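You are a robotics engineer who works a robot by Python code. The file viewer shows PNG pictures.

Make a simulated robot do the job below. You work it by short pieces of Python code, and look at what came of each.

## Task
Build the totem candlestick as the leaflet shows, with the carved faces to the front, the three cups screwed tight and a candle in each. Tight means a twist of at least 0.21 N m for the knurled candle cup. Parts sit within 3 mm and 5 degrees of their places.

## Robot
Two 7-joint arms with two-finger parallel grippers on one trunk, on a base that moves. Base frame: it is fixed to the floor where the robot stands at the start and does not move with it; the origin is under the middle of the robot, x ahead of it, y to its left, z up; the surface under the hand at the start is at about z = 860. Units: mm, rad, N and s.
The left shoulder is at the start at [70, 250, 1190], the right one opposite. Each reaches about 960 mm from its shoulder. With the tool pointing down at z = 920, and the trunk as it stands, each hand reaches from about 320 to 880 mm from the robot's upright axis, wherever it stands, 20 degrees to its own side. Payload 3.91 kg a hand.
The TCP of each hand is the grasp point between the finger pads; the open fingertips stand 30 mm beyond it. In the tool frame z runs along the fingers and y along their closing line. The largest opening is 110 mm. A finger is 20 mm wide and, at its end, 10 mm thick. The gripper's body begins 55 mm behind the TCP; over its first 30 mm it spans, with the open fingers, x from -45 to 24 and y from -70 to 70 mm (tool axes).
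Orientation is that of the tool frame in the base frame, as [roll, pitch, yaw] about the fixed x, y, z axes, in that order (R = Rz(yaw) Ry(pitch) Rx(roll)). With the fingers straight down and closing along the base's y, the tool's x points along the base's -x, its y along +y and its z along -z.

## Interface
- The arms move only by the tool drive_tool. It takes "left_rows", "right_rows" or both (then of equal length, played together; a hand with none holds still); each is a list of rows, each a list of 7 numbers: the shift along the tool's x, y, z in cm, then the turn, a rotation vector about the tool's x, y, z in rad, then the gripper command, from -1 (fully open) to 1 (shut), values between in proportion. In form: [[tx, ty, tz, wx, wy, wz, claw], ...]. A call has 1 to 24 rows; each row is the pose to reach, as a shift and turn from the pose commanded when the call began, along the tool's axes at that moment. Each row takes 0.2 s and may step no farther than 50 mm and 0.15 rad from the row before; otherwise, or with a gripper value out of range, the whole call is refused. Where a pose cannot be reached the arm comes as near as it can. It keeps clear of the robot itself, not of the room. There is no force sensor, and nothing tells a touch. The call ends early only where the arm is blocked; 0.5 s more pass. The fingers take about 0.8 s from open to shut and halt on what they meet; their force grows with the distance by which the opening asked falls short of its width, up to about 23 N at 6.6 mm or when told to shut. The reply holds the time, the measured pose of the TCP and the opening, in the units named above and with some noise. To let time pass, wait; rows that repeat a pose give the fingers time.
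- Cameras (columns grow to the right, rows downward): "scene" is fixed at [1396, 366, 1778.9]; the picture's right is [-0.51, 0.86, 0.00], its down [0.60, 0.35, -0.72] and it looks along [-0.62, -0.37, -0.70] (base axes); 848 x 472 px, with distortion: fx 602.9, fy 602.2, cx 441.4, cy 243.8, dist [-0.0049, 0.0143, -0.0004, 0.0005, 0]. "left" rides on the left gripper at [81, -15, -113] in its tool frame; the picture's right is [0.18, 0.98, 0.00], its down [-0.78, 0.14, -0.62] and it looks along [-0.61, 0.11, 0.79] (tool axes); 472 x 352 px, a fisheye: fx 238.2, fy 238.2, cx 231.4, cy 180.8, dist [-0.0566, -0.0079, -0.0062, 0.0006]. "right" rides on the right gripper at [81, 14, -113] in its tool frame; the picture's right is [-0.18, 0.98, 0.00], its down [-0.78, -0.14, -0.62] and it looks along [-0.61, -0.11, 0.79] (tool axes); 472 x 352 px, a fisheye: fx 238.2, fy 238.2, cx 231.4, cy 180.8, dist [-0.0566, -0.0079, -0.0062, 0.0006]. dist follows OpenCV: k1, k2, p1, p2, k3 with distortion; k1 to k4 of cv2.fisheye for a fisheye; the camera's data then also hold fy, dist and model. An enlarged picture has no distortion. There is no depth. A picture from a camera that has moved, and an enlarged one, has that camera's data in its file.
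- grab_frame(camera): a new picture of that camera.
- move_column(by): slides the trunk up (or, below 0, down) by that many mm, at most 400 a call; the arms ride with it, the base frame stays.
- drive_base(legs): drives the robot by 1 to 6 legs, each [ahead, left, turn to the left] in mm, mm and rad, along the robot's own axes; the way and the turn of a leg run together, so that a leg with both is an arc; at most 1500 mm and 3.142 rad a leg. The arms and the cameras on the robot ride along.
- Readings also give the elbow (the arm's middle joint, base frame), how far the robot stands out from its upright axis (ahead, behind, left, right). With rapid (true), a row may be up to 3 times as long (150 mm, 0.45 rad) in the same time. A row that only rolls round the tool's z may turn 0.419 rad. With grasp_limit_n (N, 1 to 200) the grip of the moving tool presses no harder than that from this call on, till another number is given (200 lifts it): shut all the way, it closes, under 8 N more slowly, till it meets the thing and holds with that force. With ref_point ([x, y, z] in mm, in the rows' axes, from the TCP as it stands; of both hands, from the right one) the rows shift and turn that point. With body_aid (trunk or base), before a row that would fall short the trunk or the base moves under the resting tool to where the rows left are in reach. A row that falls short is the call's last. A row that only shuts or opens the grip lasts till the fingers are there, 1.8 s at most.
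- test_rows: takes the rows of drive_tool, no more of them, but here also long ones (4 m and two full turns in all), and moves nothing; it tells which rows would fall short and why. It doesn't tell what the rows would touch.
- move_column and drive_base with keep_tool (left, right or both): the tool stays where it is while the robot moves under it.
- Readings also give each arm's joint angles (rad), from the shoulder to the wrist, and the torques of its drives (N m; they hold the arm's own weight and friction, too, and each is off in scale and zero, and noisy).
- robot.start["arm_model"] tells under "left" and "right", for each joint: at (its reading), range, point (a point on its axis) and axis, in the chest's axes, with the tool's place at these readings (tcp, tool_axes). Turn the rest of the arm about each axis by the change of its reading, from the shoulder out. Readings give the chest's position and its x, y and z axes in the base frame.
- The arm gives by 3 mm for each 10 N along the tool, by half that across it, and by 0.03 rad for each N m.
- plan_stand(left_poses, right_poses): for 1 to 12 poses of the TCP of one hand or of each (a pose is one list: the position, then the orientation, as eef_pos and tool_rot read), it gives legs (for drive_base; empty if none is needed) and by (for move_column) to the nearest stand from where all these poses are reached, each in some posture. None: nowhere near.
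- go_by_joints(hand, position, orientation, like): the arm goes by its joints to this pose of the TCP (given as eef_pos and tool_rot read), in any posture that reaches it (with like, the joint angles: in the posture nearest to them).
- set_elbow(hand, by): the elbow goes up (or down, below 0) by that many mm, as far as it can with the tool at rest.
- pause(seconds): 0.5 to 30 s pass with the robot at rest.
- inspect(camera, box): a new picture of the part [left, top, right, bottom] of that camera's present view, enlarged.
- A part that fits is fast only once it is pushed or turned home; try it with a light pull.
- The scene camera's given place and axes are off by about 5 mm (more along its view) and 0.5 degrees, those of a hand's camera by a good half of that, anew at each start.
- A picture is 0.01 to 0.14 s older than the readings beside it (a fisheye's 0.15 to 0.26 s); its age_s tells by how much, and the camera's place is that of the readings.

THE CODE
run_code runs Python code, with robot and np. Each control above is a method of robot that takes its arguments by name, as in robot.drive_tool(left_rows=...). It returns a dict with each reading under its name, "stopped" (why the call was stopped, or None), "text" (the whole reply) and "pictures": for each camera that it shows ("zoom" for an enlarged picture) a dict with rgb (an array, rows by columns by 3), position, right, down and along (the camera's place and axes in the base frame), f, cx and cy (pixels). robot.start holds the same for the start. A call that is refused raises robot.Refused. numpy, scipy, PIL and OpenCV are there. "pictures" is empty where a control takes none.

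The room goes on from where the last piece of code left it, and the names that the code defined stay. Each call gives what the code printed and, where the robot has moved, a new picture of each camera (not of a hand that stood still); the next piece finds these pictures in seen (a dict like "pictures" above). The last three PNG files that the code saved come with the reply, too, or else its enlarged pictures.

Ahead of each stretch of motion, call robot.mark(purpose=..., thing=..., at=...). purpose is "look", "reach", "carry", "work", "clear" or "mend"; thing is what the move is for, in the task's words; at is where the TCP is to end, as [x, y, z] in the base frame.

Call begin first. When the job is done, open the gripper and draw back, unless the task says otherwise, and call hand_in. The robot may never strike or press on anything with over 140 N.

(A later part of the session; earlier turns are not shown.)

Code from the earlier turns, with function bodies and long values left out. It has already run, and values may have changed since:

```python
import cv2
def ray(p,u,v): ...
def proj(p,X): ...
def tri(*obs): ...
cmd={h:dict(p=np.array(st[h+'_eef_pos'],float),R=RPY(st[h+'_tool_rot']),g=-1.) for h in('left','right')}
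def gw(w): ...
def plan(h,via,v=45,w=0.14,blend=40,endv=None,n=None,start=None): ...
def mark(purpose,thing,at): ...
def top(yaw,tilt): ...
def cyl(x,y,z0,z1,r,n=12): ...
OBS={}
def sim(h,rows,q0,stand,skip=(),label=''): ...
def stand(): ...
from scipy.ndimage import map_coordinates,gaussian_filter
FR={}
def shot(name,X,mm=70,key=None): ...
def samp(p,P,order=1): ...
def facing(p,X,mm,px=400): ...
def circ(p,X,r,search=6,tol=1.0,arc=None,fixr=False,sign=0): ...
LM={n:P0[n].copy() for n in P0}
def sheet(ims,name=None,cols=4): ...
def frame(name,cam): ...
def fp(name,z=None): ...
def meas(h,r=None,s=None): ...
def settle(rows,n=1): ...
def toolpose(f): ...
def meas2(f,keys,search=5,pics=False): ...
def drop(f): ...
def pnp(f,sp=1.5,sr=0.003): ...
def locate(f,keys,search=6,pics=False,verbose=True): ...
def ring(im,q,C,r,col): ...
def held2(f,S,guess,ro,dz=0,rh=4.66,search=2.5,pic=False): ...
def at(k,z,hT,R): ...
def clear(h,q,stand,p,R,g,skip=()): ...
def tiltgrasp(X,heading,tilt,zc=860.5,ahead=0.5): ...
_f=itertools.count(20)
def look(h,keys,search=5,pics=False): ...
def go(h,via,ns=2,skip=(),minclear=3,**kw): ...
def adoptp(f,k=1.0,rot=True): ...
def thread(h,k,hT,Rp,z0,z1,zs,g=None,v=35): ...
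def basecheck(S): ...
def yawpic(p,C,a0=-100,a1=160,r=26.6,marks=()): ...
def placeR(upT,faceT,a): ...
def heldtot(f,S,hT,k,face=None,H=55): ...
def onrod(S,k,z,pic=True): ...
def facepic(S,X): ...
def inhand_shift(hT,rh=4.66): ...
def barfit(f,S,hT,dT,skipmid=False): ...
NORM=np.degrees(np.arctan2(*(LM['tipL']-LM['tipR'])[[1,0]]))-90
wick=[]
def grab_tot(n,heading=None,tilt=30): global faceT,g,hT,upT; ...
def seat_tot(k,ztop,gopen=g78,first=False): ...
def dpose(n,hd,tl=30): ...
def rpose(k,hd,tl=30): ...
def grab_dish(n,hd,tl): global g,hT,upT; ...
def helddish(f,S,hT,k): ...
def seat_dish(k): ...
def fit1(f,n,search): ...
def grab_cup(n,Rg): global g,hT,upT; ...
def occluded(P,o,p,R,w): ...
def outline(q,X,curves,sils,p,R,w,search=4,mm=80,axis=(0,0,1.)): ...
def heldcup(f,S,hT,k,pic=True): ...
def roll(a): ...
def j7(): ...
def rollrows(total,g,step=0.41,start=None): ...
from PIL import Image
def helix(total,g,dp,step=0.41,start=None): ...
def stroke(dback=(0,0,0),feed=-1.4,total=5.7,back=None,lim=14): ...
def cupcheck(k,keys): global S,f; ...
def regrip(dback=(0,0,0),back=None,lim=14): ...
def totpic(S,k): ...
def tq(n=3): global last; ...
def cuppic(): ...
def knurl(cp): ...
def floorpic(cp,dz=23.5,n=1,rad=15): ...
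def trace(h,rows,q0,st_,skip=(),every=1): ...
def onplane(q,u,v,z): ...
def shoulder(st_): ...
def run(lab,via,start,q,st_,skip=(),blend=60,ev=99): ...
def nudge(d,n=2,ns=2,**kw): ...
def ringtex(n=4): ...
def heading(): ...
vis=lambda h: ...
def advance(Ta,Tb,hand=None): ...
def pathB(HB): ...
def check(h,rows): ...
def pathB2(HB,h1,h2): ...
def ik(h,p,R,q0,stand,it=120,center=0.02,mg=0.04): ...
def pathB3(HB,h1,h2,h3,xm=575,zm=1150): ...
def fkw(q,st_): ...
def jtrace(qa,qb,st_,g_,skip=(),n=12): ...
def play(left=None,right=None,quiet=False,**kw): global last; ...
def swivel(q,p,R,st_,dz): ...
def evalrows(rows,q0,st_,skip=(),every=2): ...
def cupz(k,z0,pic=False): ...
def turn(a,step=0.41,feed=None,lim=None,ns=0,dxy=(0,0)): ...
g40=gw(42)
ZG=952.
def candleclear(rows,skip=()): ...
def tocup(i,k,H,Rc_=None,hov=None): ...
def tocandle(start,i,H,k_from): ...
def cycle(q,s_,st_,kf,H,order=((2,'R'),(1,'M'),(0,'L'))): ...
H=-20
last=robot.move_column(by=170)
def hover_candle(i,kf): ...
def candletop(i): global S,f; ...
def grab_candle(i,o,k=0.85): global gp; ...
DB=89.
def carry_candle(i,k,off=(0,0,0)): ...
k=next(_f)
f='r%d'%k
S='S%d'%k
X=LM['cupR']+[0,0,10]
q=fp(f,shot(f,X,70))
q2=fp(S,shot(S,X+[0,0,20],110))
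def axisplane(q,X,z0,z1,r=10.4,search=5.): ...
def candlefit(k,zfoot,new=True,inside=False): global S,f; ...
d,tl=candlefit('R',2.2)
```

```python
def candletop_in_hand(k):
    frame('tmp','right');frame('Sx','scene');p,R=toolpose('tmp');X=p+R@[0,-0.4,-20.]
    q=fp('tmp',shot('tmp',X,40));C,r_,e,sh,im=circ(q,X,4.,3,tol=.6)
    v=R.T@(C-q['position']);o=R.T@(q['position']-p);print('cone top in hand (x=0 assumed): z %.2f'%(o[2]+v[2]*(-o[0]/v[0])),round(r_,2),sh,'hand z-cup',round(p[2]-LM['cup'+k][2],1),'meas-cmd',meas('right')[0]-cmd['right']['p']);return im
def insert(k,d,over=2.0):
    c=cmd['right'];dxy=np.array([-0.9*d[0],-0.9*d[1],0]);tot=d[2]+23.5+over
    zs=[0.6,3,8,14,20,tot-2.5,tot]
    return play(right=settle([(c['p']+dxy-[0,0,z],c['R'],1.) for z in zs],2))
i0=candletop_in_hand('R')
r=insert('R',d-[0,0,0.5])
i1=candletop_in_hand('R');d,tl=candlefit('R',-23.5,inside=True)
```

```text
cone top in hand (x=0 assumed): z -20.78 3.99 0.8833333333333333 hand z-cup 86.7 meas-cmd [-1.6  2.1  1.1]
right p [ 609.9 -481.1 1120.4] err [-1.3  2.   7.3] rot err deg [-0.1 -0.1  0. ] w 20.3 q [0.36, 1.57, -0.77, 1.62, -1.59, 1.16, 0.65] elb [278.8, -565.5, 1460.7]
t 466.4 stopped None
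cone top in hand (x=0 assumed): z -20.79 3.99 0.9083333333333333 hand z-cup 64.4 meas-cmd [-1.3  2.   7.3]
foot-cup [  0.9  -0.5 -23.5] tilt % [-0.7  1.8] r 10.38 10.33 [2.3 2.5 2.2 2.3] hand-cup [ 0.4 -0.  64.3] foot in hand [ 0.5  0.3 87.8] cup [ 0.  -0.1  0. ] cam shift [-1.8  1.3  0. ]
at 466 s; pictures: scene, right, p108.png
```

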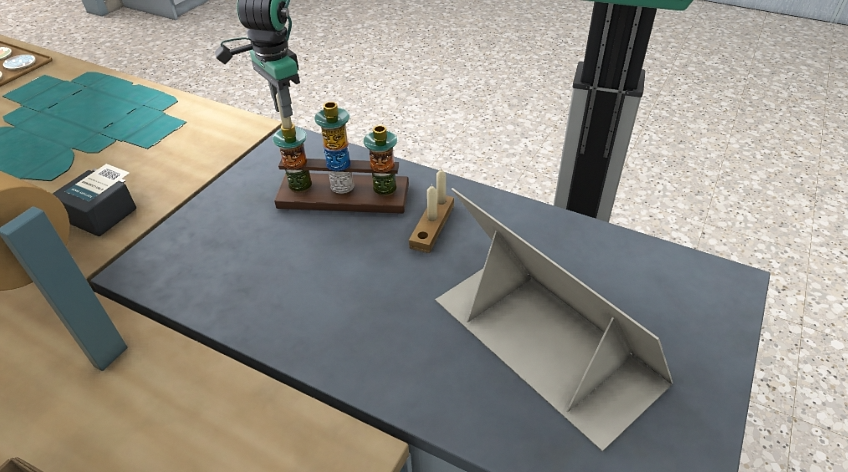

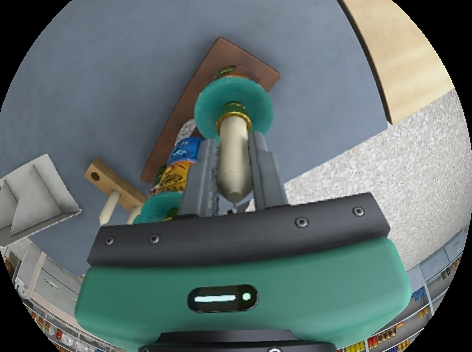

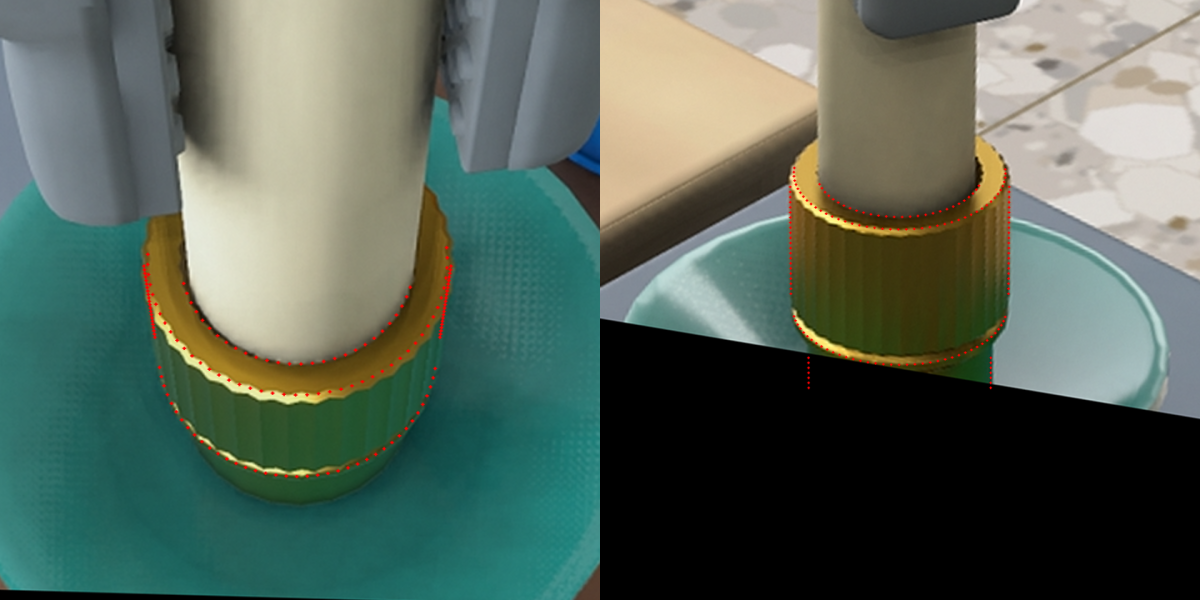

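```python
def release(k,relief):
    c=cmd['right'];p1=c['p']+[0,0,relief]
    mark('clear','candle (%s cup)'%dict(R='right',M='middle',L='left')[k],p1+[0,0,65])
    r=play(right=[(p1,c['R'],1.),(p1,c['R'],g40)],quiet=True);print('width',r['right_gripper_width']);assert r['right_gripper_width']>36
    OBS['c'+k]=cyl(*LM['cup'+k][:2],LM['cup'+k][2],LM['cup'+k][2]+93,10.4)
def candlecheck(k):
    frame('Sx','scene');K=LM['cup'+k];q=fp('Sx',shot('Sx',K+[0,0,40],150));c=facing(q,K+[0,0,40],130,780);im=c['rgb'].copy()
    ring(im,c,K+[0,0,84.7],4,(255,0,0));ring(im,c,K+[0,0,74.5],10.4,(255,0,0));return im[:,220:560]
release('R',5.5)
rows=hover_candle(1,'R');sim('right',rows,last['right_joint angles'],stand())
r=play(right=rows[:4],quiet=True)
mark('reach','candle (for the middle cup)',[*wick[1][:2],ZG])
r=play(right=settle(rows[4:],2))
Image.fromarray(candlecheck('R')).save('a.png')
o=candletop(1)
```

```text
width 42.1
[0.36, 0.91, -0.9, 1.83, -2.29, 1.37, 1.36] (0.0, (0.47, 6), (26.8, 'body', 'candle0'), [341.0, -453.0, 1229.0])
 rows 14 err 0.0 margin (0.47, 6) q [0.41, 0.97, -0.86, 1.96, -2.21, 1.48, 1.4] elb [ 349. -467. 1252.] [(7.9, 'fing', 'cR'), (19.7, 'fing', 'candle1'), (37.1, 'fing', 'candle0')]
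right p [ 547.  -154.1 1019.4] err [1.4 2.7 2.4] rot err deg [-0.1 -0.   0. ] w 42.1 q [0.41, 0.97, -0.86, 1.96, -2.22, 1.48, 1.4] elb [348.1, -466.3, 1257.2]
t 472.0 stopped None
shoulder [ 0.4 -0.7  0. ] r 10.57 0.93 top [ 0.7 -1.   0. ] r 4.51 0.76 pose-cmd [1.6 2.3 1.7] candle-hand [ -1.2  -3.  -57.5] [ -0.9  -3.3 -45.5]
at 472 s; pictures: scene, right, a.png, p109.png
```

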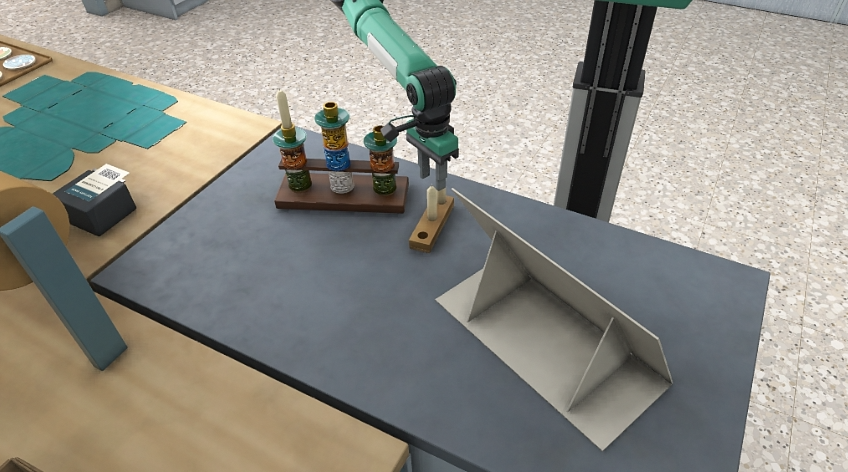

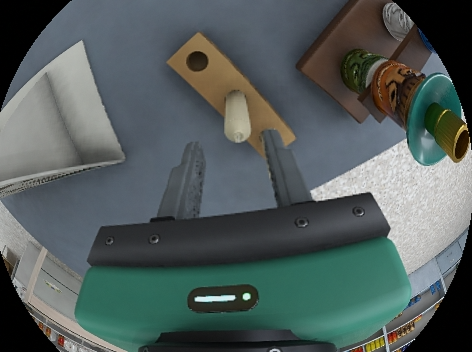

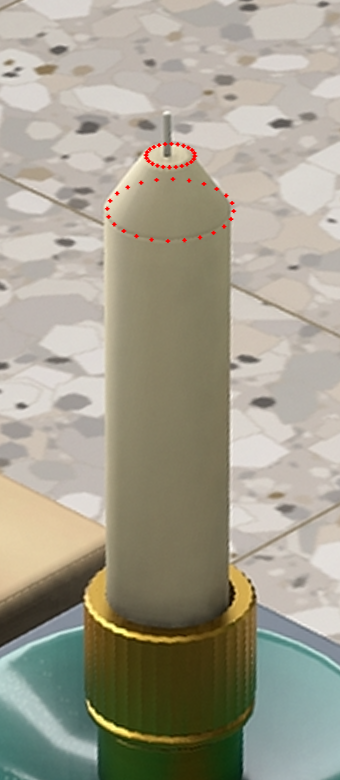

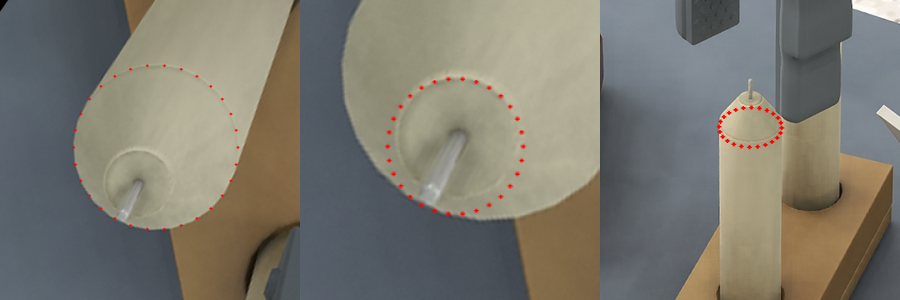

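```python
o=(o[0],o[0]+[0.85,-0.45,12],o[2],o[3])
grab_candle(1,o)
DB=84.5
r=carry_candle(1,'M',off=(0.8,-1.8,0))
d,tl=candlefit('M',10)
```

```text
right p [ 544.5 -158.8  952.5] err [-0.7  1.3  1.3] rot err deg [0.2 0.1 0. ] w 20.1 q [0.37, 0.93, -0.93, 1.84, -2.28, 1.35, 1.36] elb [339.4, -455.0, 1235.6]
t 474.4 stopped None
tilt [   0.1    0.  -100. ] pose [ 545.9 -158.7  952.1]
14 [0.41, 1.71, -0.72, 1.97, -1.57, 1.24, 0.93] (0.0, (0.35, 6), (42.2, 'body', 'dishL'), [261.0, -568.0, 1513.0]) (39.6, 'candle0')
right p [ 562.6 -389.5 1204.7] err [-2.3  3.4  1. ] rot err deg [0.2 0.1 0. ] w 20.0 q [0.41, 1.72, -0.72, 1.99, -1.56, 1.24, 0.93] elb [256.6, -569.2, 1516.7]
t 478.5 stopped None
foot-cup [-0.8  2.1 11.7] tilt % [-0.3  0.5] r 10.48 10.28 [2.4 2.5 1.9 2.4] hand-cup [-0.2  1.4 94.7] foot in hand [-0.9 -0.4 83. ] cup [-0.1 -0.1  0.2] cam shift [2.7 2.2 0. ]
at 479 s; pictures: scene, right, p110.png, p111.png
```

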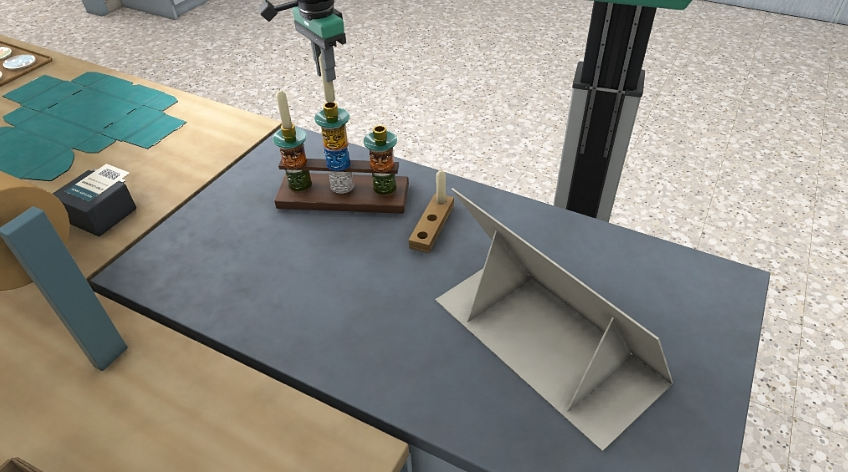

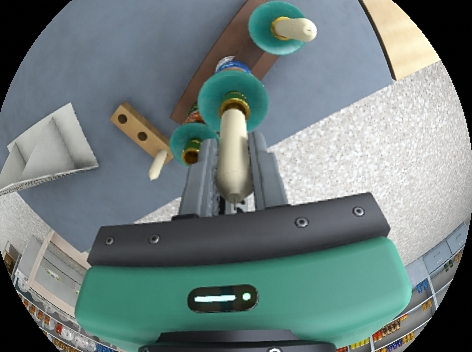

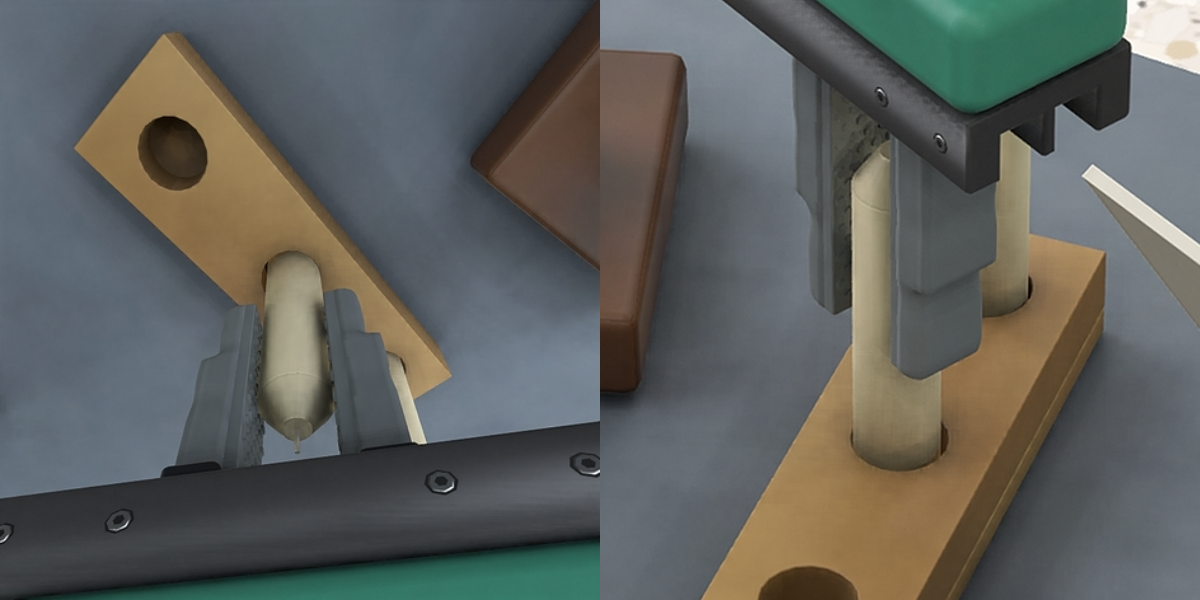

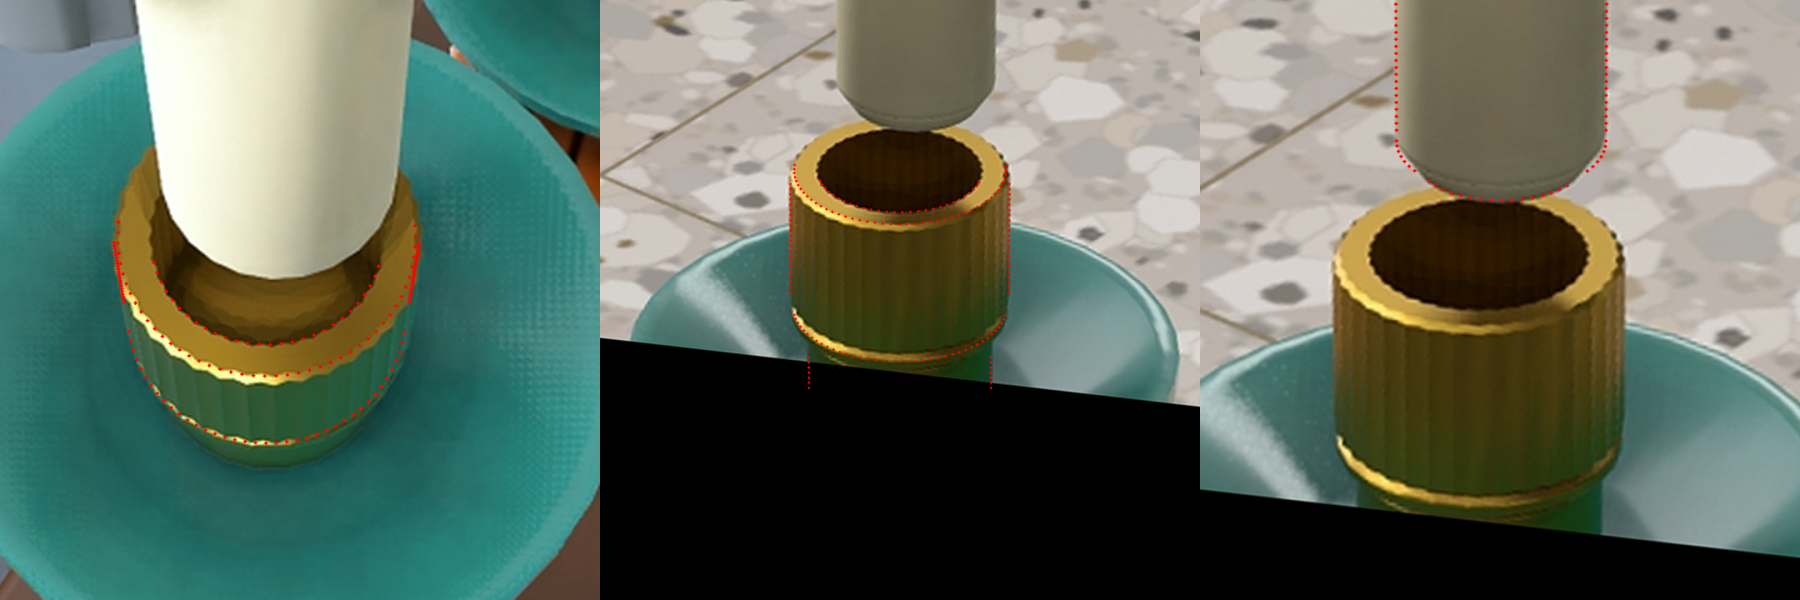

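```python
def insert(k,d,over=2.5,gain=1.05):
    c=cmd['right'];dxy=np.array([-gain*d[0],-gain*d[1],0]);tot=d[2]+19.6+over
    zs=[d[2]*0.25,d[2]*0.55,d[2]-1.5,d[2]+3,d[2]+9,d[2]+15,tot-2.5,tot]
    return play(right=settle([(c['p']+dxy*(0.7 if i==0 else 1)-[0,0,z],c['R'],1.) for i,z in enumerate(zs)],2))
i0=candletop_in_hand('M')
r=insert('M',d)
i1=candletop_in_hand('M');d,tl=candlefit('M',-19.6,inside=True)
```

```text
cone top in hand (x=0 assumed): z -21.43 4.03 0.9 hand z-cup 94.8 meas-cmd [-2.3  3.4  1. ]
right p [ 565.3 -393.3 1172.5] err [-0.4  1.8  2.6] rot err deg [0.2 0.2 0. ] w 20.0 q [0.38, 1.68, -0.75, 1.95, -1.61, 1.2, 0.93] elb [262.2, -568.1, 1502.0]
t 480.6 stopped None
cone top in hand (x=0 assumed): z -21.41 4.04 0.9 hand z-cup 61.9 meas-cmd [-0.4  1.8  2.6]
foot-cup [ -0.2   0.2 -19.6] tilt % [ 2.4 -1.2] r 10.45 10.38 [2.3 2.5 1.9 2.5] hand-cup [-0.3 -0.3 61.7] foot in hand [ 0.3 -0.3 81.3] cup [-0.  -0.1  0.1] cam shift [-1.5  1.7  0. ]
at 481 s; pictures: scene, right, p112.png
```

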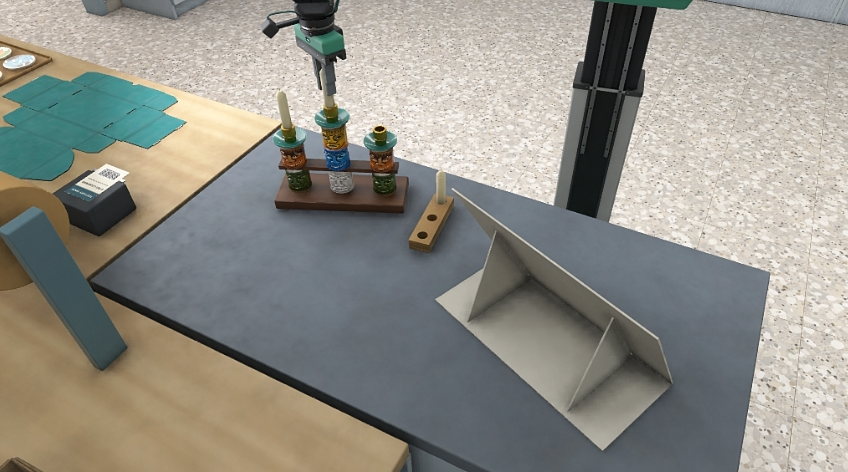

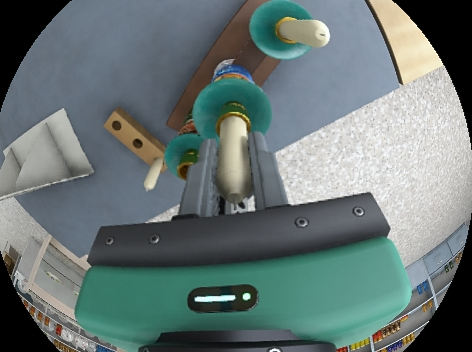

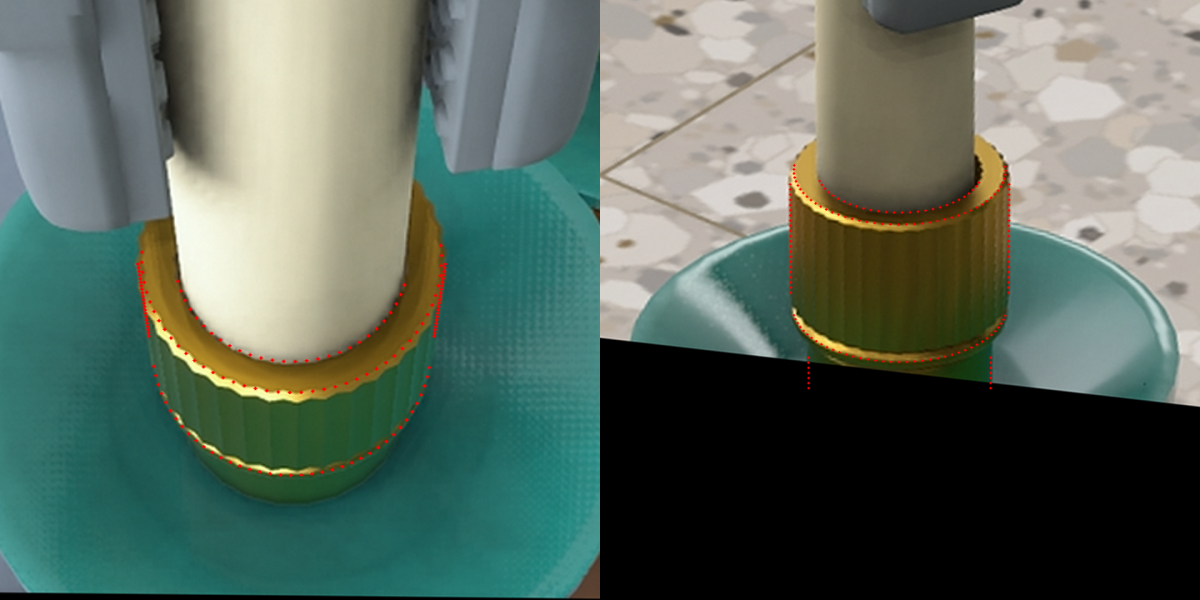

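```python
release('M',1.5)
rows=hover_candle(0,'M');sim('right',rows,last['right_joint angles'],stand())
r=play(right=rows[:4],quiet=True)
mark('reach','candle (for the left cup)',[*wick[0][:2],ZG])
r=play(right=settle(rows[4:],2))
Image.fromarray(np.hstack([candlecheck(k) for k in 'RM'])).save('a.png')
o=candletop(0)
```

```text
width 42.0
[0.25, 0.99, -0.91, 1.97, -2.35, 1.33, 1.45] (0.0, (0.3, 4), (36.0, 'body', 'dishL'), [313.0, -479.0, 1245.0])
 rows 13 err 0.0 margin (0.3, 4) q [0.29, 1.06, -0.86, 2.11, -2.26, 1.43, 1.49] elb [ 321. -494. 1271.] [(7.1, 'fing', 'cM'), (19.7, 'fing', 'candle0'), (42.2, 'fing', 'cupM')]
right p [ 486.1 -166.4 1016.5] err [-0.7  2.  -0.5] rot err deg [-0.2 -0.   0. ] w 42.0 q [0.32, 1.06, -0.89, 2.12, -2.26, 1.43, 1.51] elb [320.8, -495.5, 1274.4]
t 485.9 stopped None
shoulder [ 0.1 -2.   0. ] r 10.52 0.92 top [ 1.  -2.4  0. ] r 3.96 0.78 pose-cmd [0.  1.5 0.7] candle-hand [  0.   -3.5 -56.5] [  0.9  -3.9 -44.5]
at 486 s; pictures: scene, right, a.png, p113.png
```

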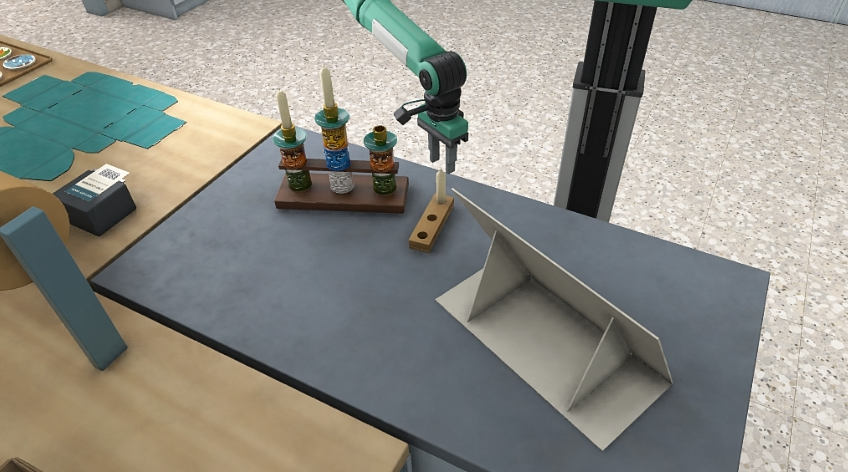

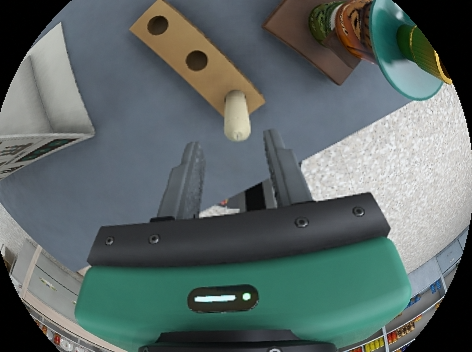

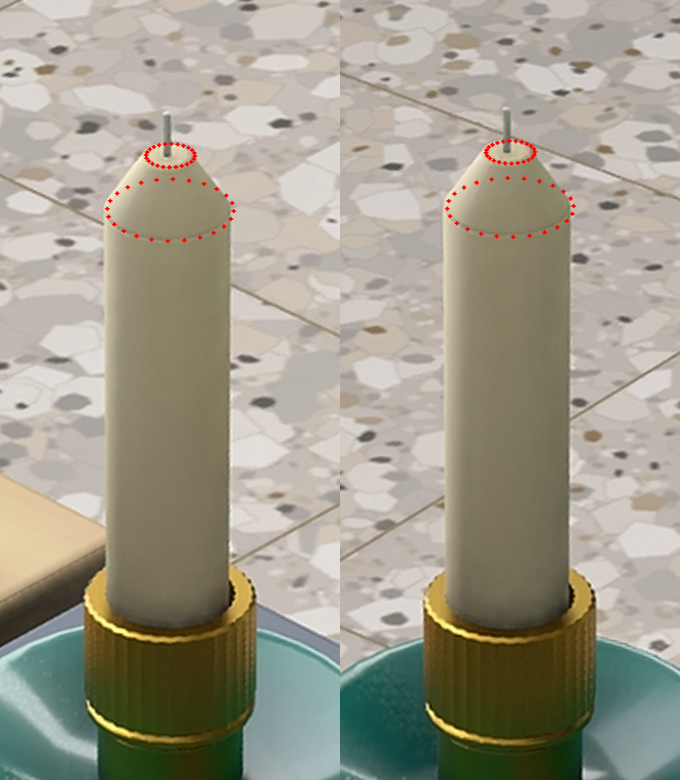

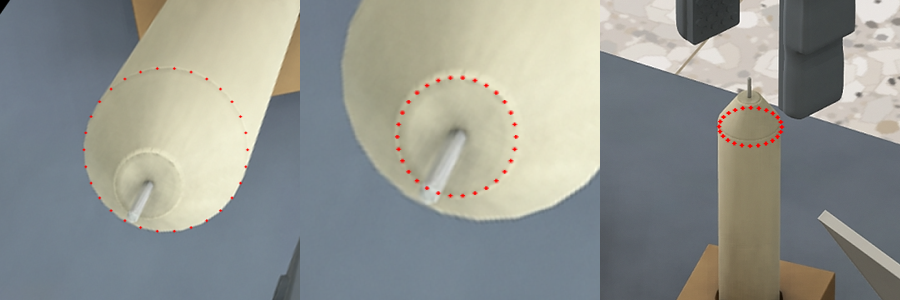

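```python
grab_candle(0,o,k=0.75)
r=carry_candle(0,'L',off=(0.8,-2.8,0))
d,tl=candlefit('L',10)
c=cmd['right'];rows=plan('right',[(c['p']-[0,0,34],None)],v=10);print(evalrows(rows,last['right_joint angles'],stand(),(),1)[1:])
```

```text
right p [ 489.4 -170.6  952.7] err [2. 1. 1.] rot err deg [-0.1 -0.1 -0.1] w 20.3 q [0.26, 1.0, -0.93, 1.97, -2.35, 1.31, 1.46] elb [312.6, -483.8, 1249.5]
t 488.3 stopped None
tilt [   0.1   -0.  -100. ] pose [ 487.7 -171.5  952. ]
11 [0.32, 1.56, -0.71, 2.16, -1.8, 1.25, 1.24] (0.0, (0.25, 4), (32.9, 'body', 'dishL'), [283.0, -564.0, 1458.0]) (47.8, 'brownB')
right p [ 519.2 -302.6 1147.6] err [-0.4  2.4 -1.2] rot err deg [-0.1 -0.1 -0.1] w 20.3 q [0.31, 1.57, -0.69, 2.17, -1.81, 1.25, 1.24] elb [282.0, -562.0, 1456.2]
t 491.1 stopped None
foot-cup [0.1 0.5 9.8] tilt % [0.2 0.9] r 10.29 10.40 [2.4 2.3 2.2 2.5] hand-cup [ 0.8  0.1 93.3] foot in hand [-0.9 -0.1 83.6] cup [-0.  -0.1  0.1] cam shift [-0.9  1.8  0. ]
(0.0, (0.36, 4), (33.3, 'cam', 'cM'), [288.0, -562.0, 1438.0])
at 491 s; pictures: scene, right, p114.png, p115.png
```

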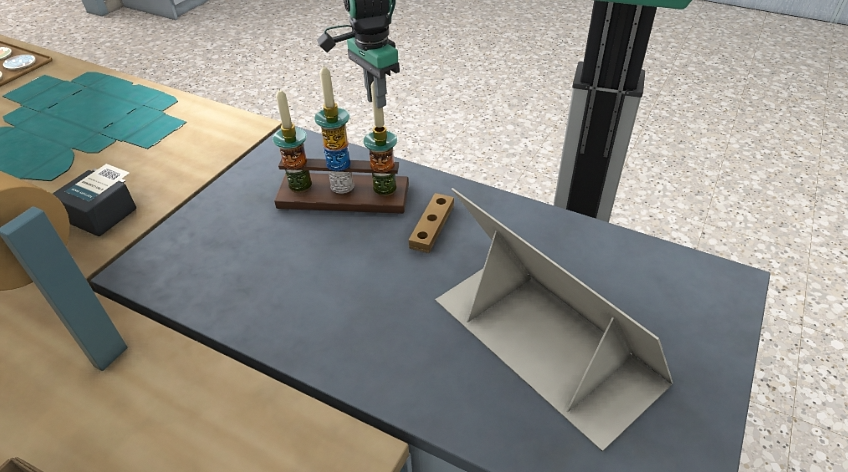

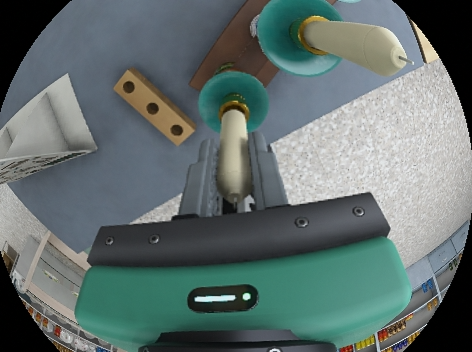

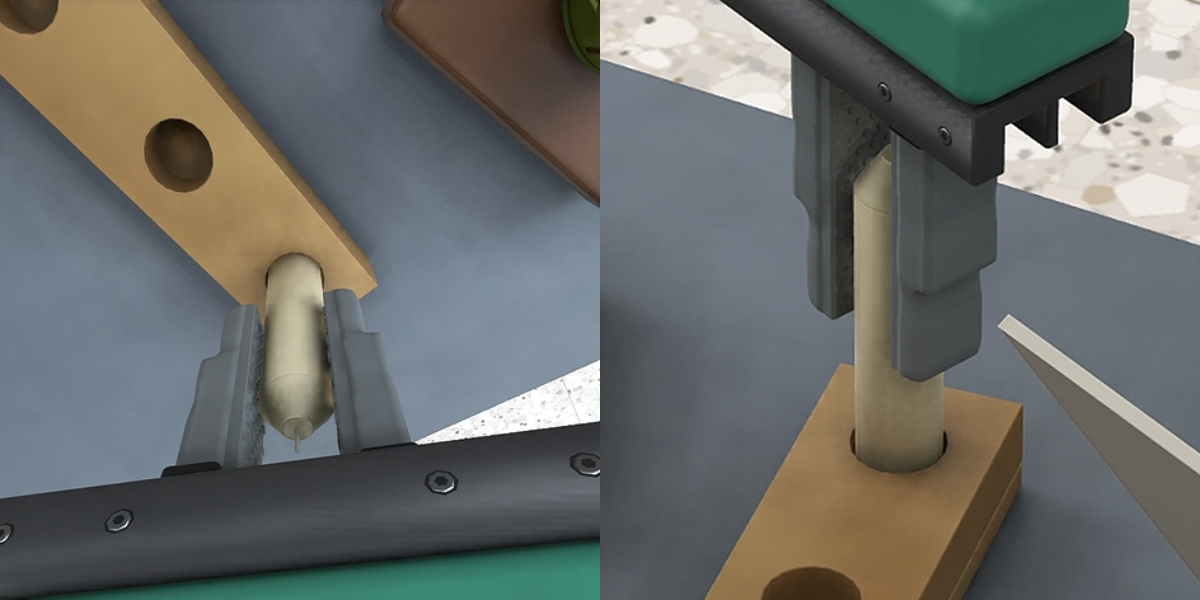

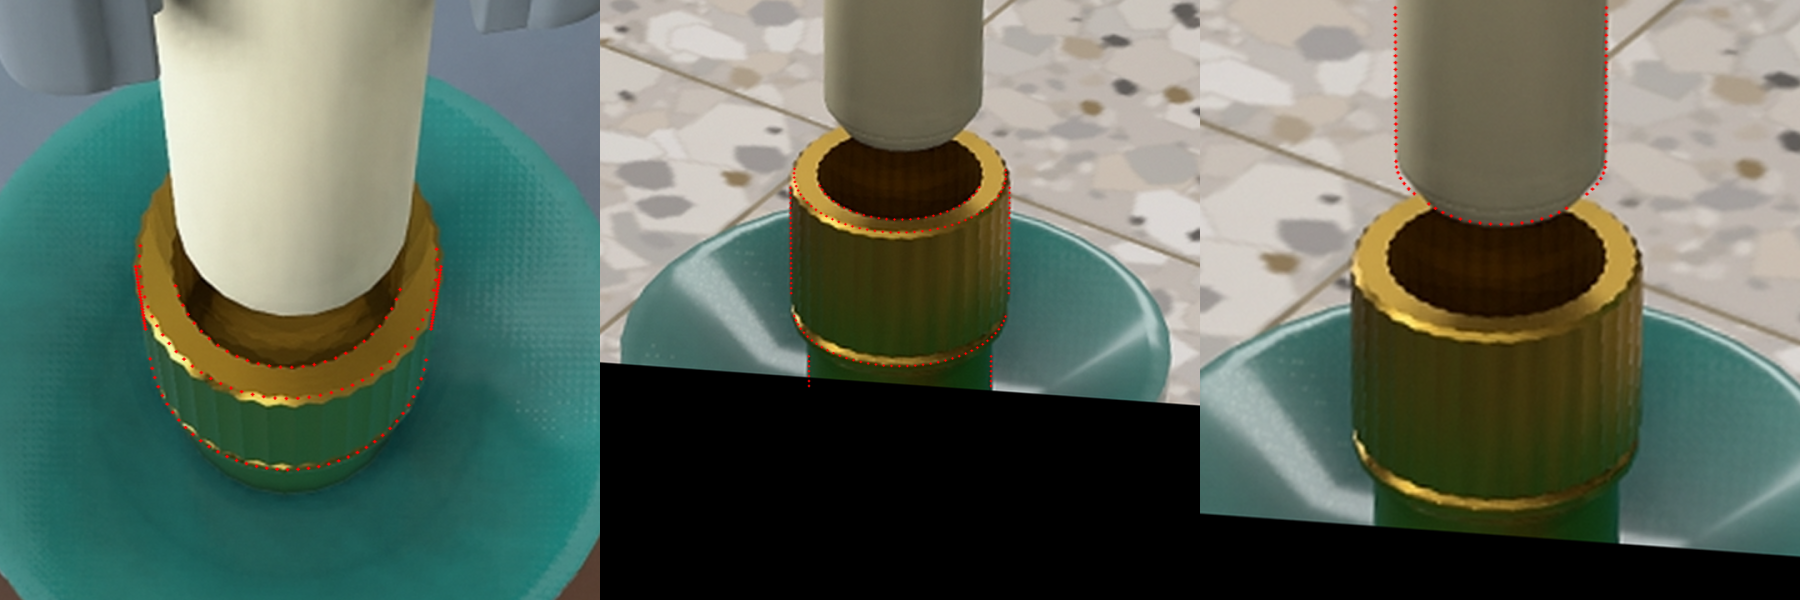

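```python
r=insert('L',d,gain=0.7)
i1=candletop_in_hand('L');d,tl=candlefit('L',-19.6,inside=True)
c=cmd['right'];p1=c['p']+[0,0,1.5]
via=[(p1+[0,0,75],None,g40,25),(p1+[-10,35,140],None,gw(70),35),(np.array([490,-200,1330.]),None,-1.)]
OBS['cL']=cyl(*LM['cupL'][:2],LM['cupL'][2],LM['cupL'][2]+93,10.4)
rows=plan('right',via,start=dict(p=p1,R=c['R'],g=g40),blend=30);print(evalrows(rows,last['right_joint angles'],stand(),(),1)[1:]);sim('right',rows,last['right_joint angles'],stand());print(check('right',rows))
```

```text
right p [ 519.6 -304.  1119.2] err [0.1 1.4 2.3] rot err deg [-0.1 -0.2 -0.1] w 20.3 q [0.28, 1.52, -0.72, 2.13, -1.87, 1.22, 1.24] elb [285.9, -559.5, 1441.0]
t 493.1 stopped None
cone top in hand (x=0 assumed): z -21.24 3.99 0.9166666666666666 hand z-cup 64.2 meas-cmd [0.1 1.4 2.3]
foot-cup [  0.5  -0.3 -19.6] tilt % [-1.2 -0.2] r 10.42 10.45 [2.3 2.5 2.3 2.3] hand-cup [ 0.5 -0.9 64.1] foot in hand [-0.4 -0.5 83.7] cup [-0.  -0.1  0.1] cam shift [-0.1  1.   0. ]
(0.0, (0.04, 6), (37.0, 'body', 'cM'), [363.0, -517.0, 1377.0])
 rows 9 err 0.0 margin (0.04, 6) q [0.73, 1.23, -0.45, 2.36, -1.53, 1.96, 1.6] elb [ 363. -517. 1377.] [(7.7, 'fing', 'cL'), (36.5, 'fing', 'dishM'), (37.0, 'body', 'cM')]
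every row is in reach
at 493 s; pictures: scene, right, p116.png
```

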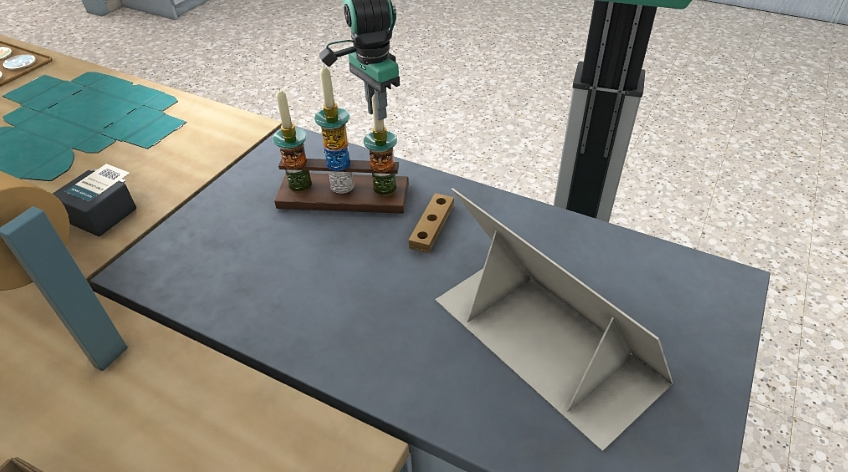

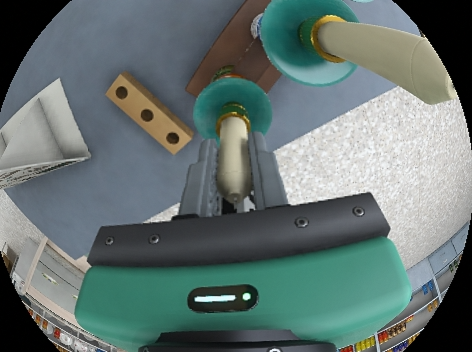

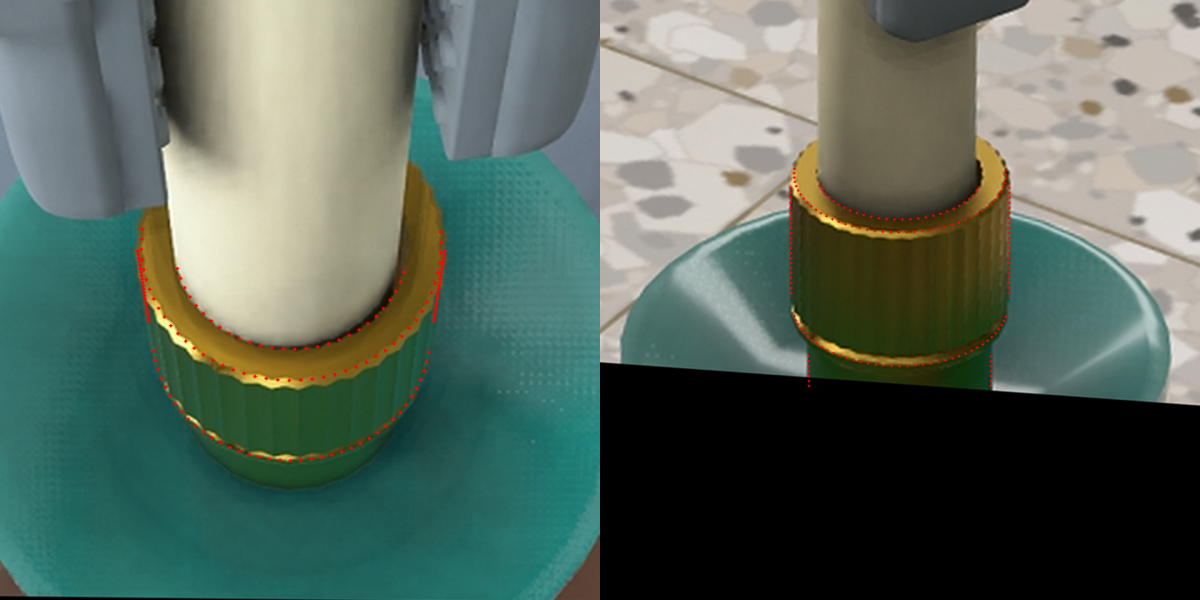

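```python
p1=c['p']+[0,0,3];pe=np.array([505,-170,1255.])
via=[(p1+[0,0,75],None,g40,25),(p1+[-3,30,112],None,gw(70),35),(pe,None,-1.)]
rows=plan('right',via,start=dict(p=p1,R=c['R'],g=g40),blend=25);o=evalrows(rows,last['right_joint angles'],stand(),(),1);print(o[1:]);assert o[1]<1 and o[2][0]>0.1 and o[3][0]>20
sim('right',rows,last['right_joint angles'],stand())
mark('clear','candle (left cup)',pe)
r=play(right=[(p1,c['R'],1.),(p1,c['R'],g40)],quiet=True);assert r['right_gripper_width']>36
r=play(right=settle(rows,1))
Image.fromarray(np.hstack([candlecheck(k) for k in 'RML'])).save('a.png')
frame('SF','scene');X=np.array([564,-390,1030.]);q=fp('SF',shot('SF',X,400));Image.fromarray(cv2.resize(q['rgb'],None,fx=1.6,fy=1.6,interpolation=cv2.INTER_CUBIC)).save('b.png')
ims=[]
for k,zs in(('R',(1014.5,949.5)),('M',(1069.4,1014.5,949.5)),('L',(1014.5,949.5))):
    for z in zs:
        X=np.array([*LM['tip'+k][:2],z]);q2=fp('SF',shot('SF',X-[0,0,28],110));ims.append(cv2.resize(yawpic(q2,X,-25,85,26.3,marks=[NORM]),None,fx=1.4,fy=1.4,interpolation=cv2.INTER_CUBIC))
ims.append(np.zeros_like(ims[0]));Image.fromarray(np.vstack([np.hstack(ims[:4]),np.hstack(ims[4:])])).save('c.png')
```

```text
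(0.0, (0.12, 6), (37.0, 'body', 'cM'), [371.0, -497.0, 1335.0])
 rows 8 err 0.0 margin (0.12, 6) q [0.64, 1.13, -0.58, 2.33, -1.76, 1.88, 1.59] elb [ 371. -497. 1335.] [(7.7, 'fing', 'cL'), (37.0, 'body', 'cM'), (37.4, 'fing', 'dishM')]
right p [ 502.8 -171.5 1256.2] err [-2.2 -1.5  1.2] rot err deg [-0.1 -0.3 -0.1] w 109.2 q [0.71, 1.18, -0.65, 2.35, -1.73, 1.84, 1.6] elb [369.1, -506.2, 1348.7]
t 496.4 stopped None
at 496 s; pictures: scene, right, a.png, b.png, c.png
```

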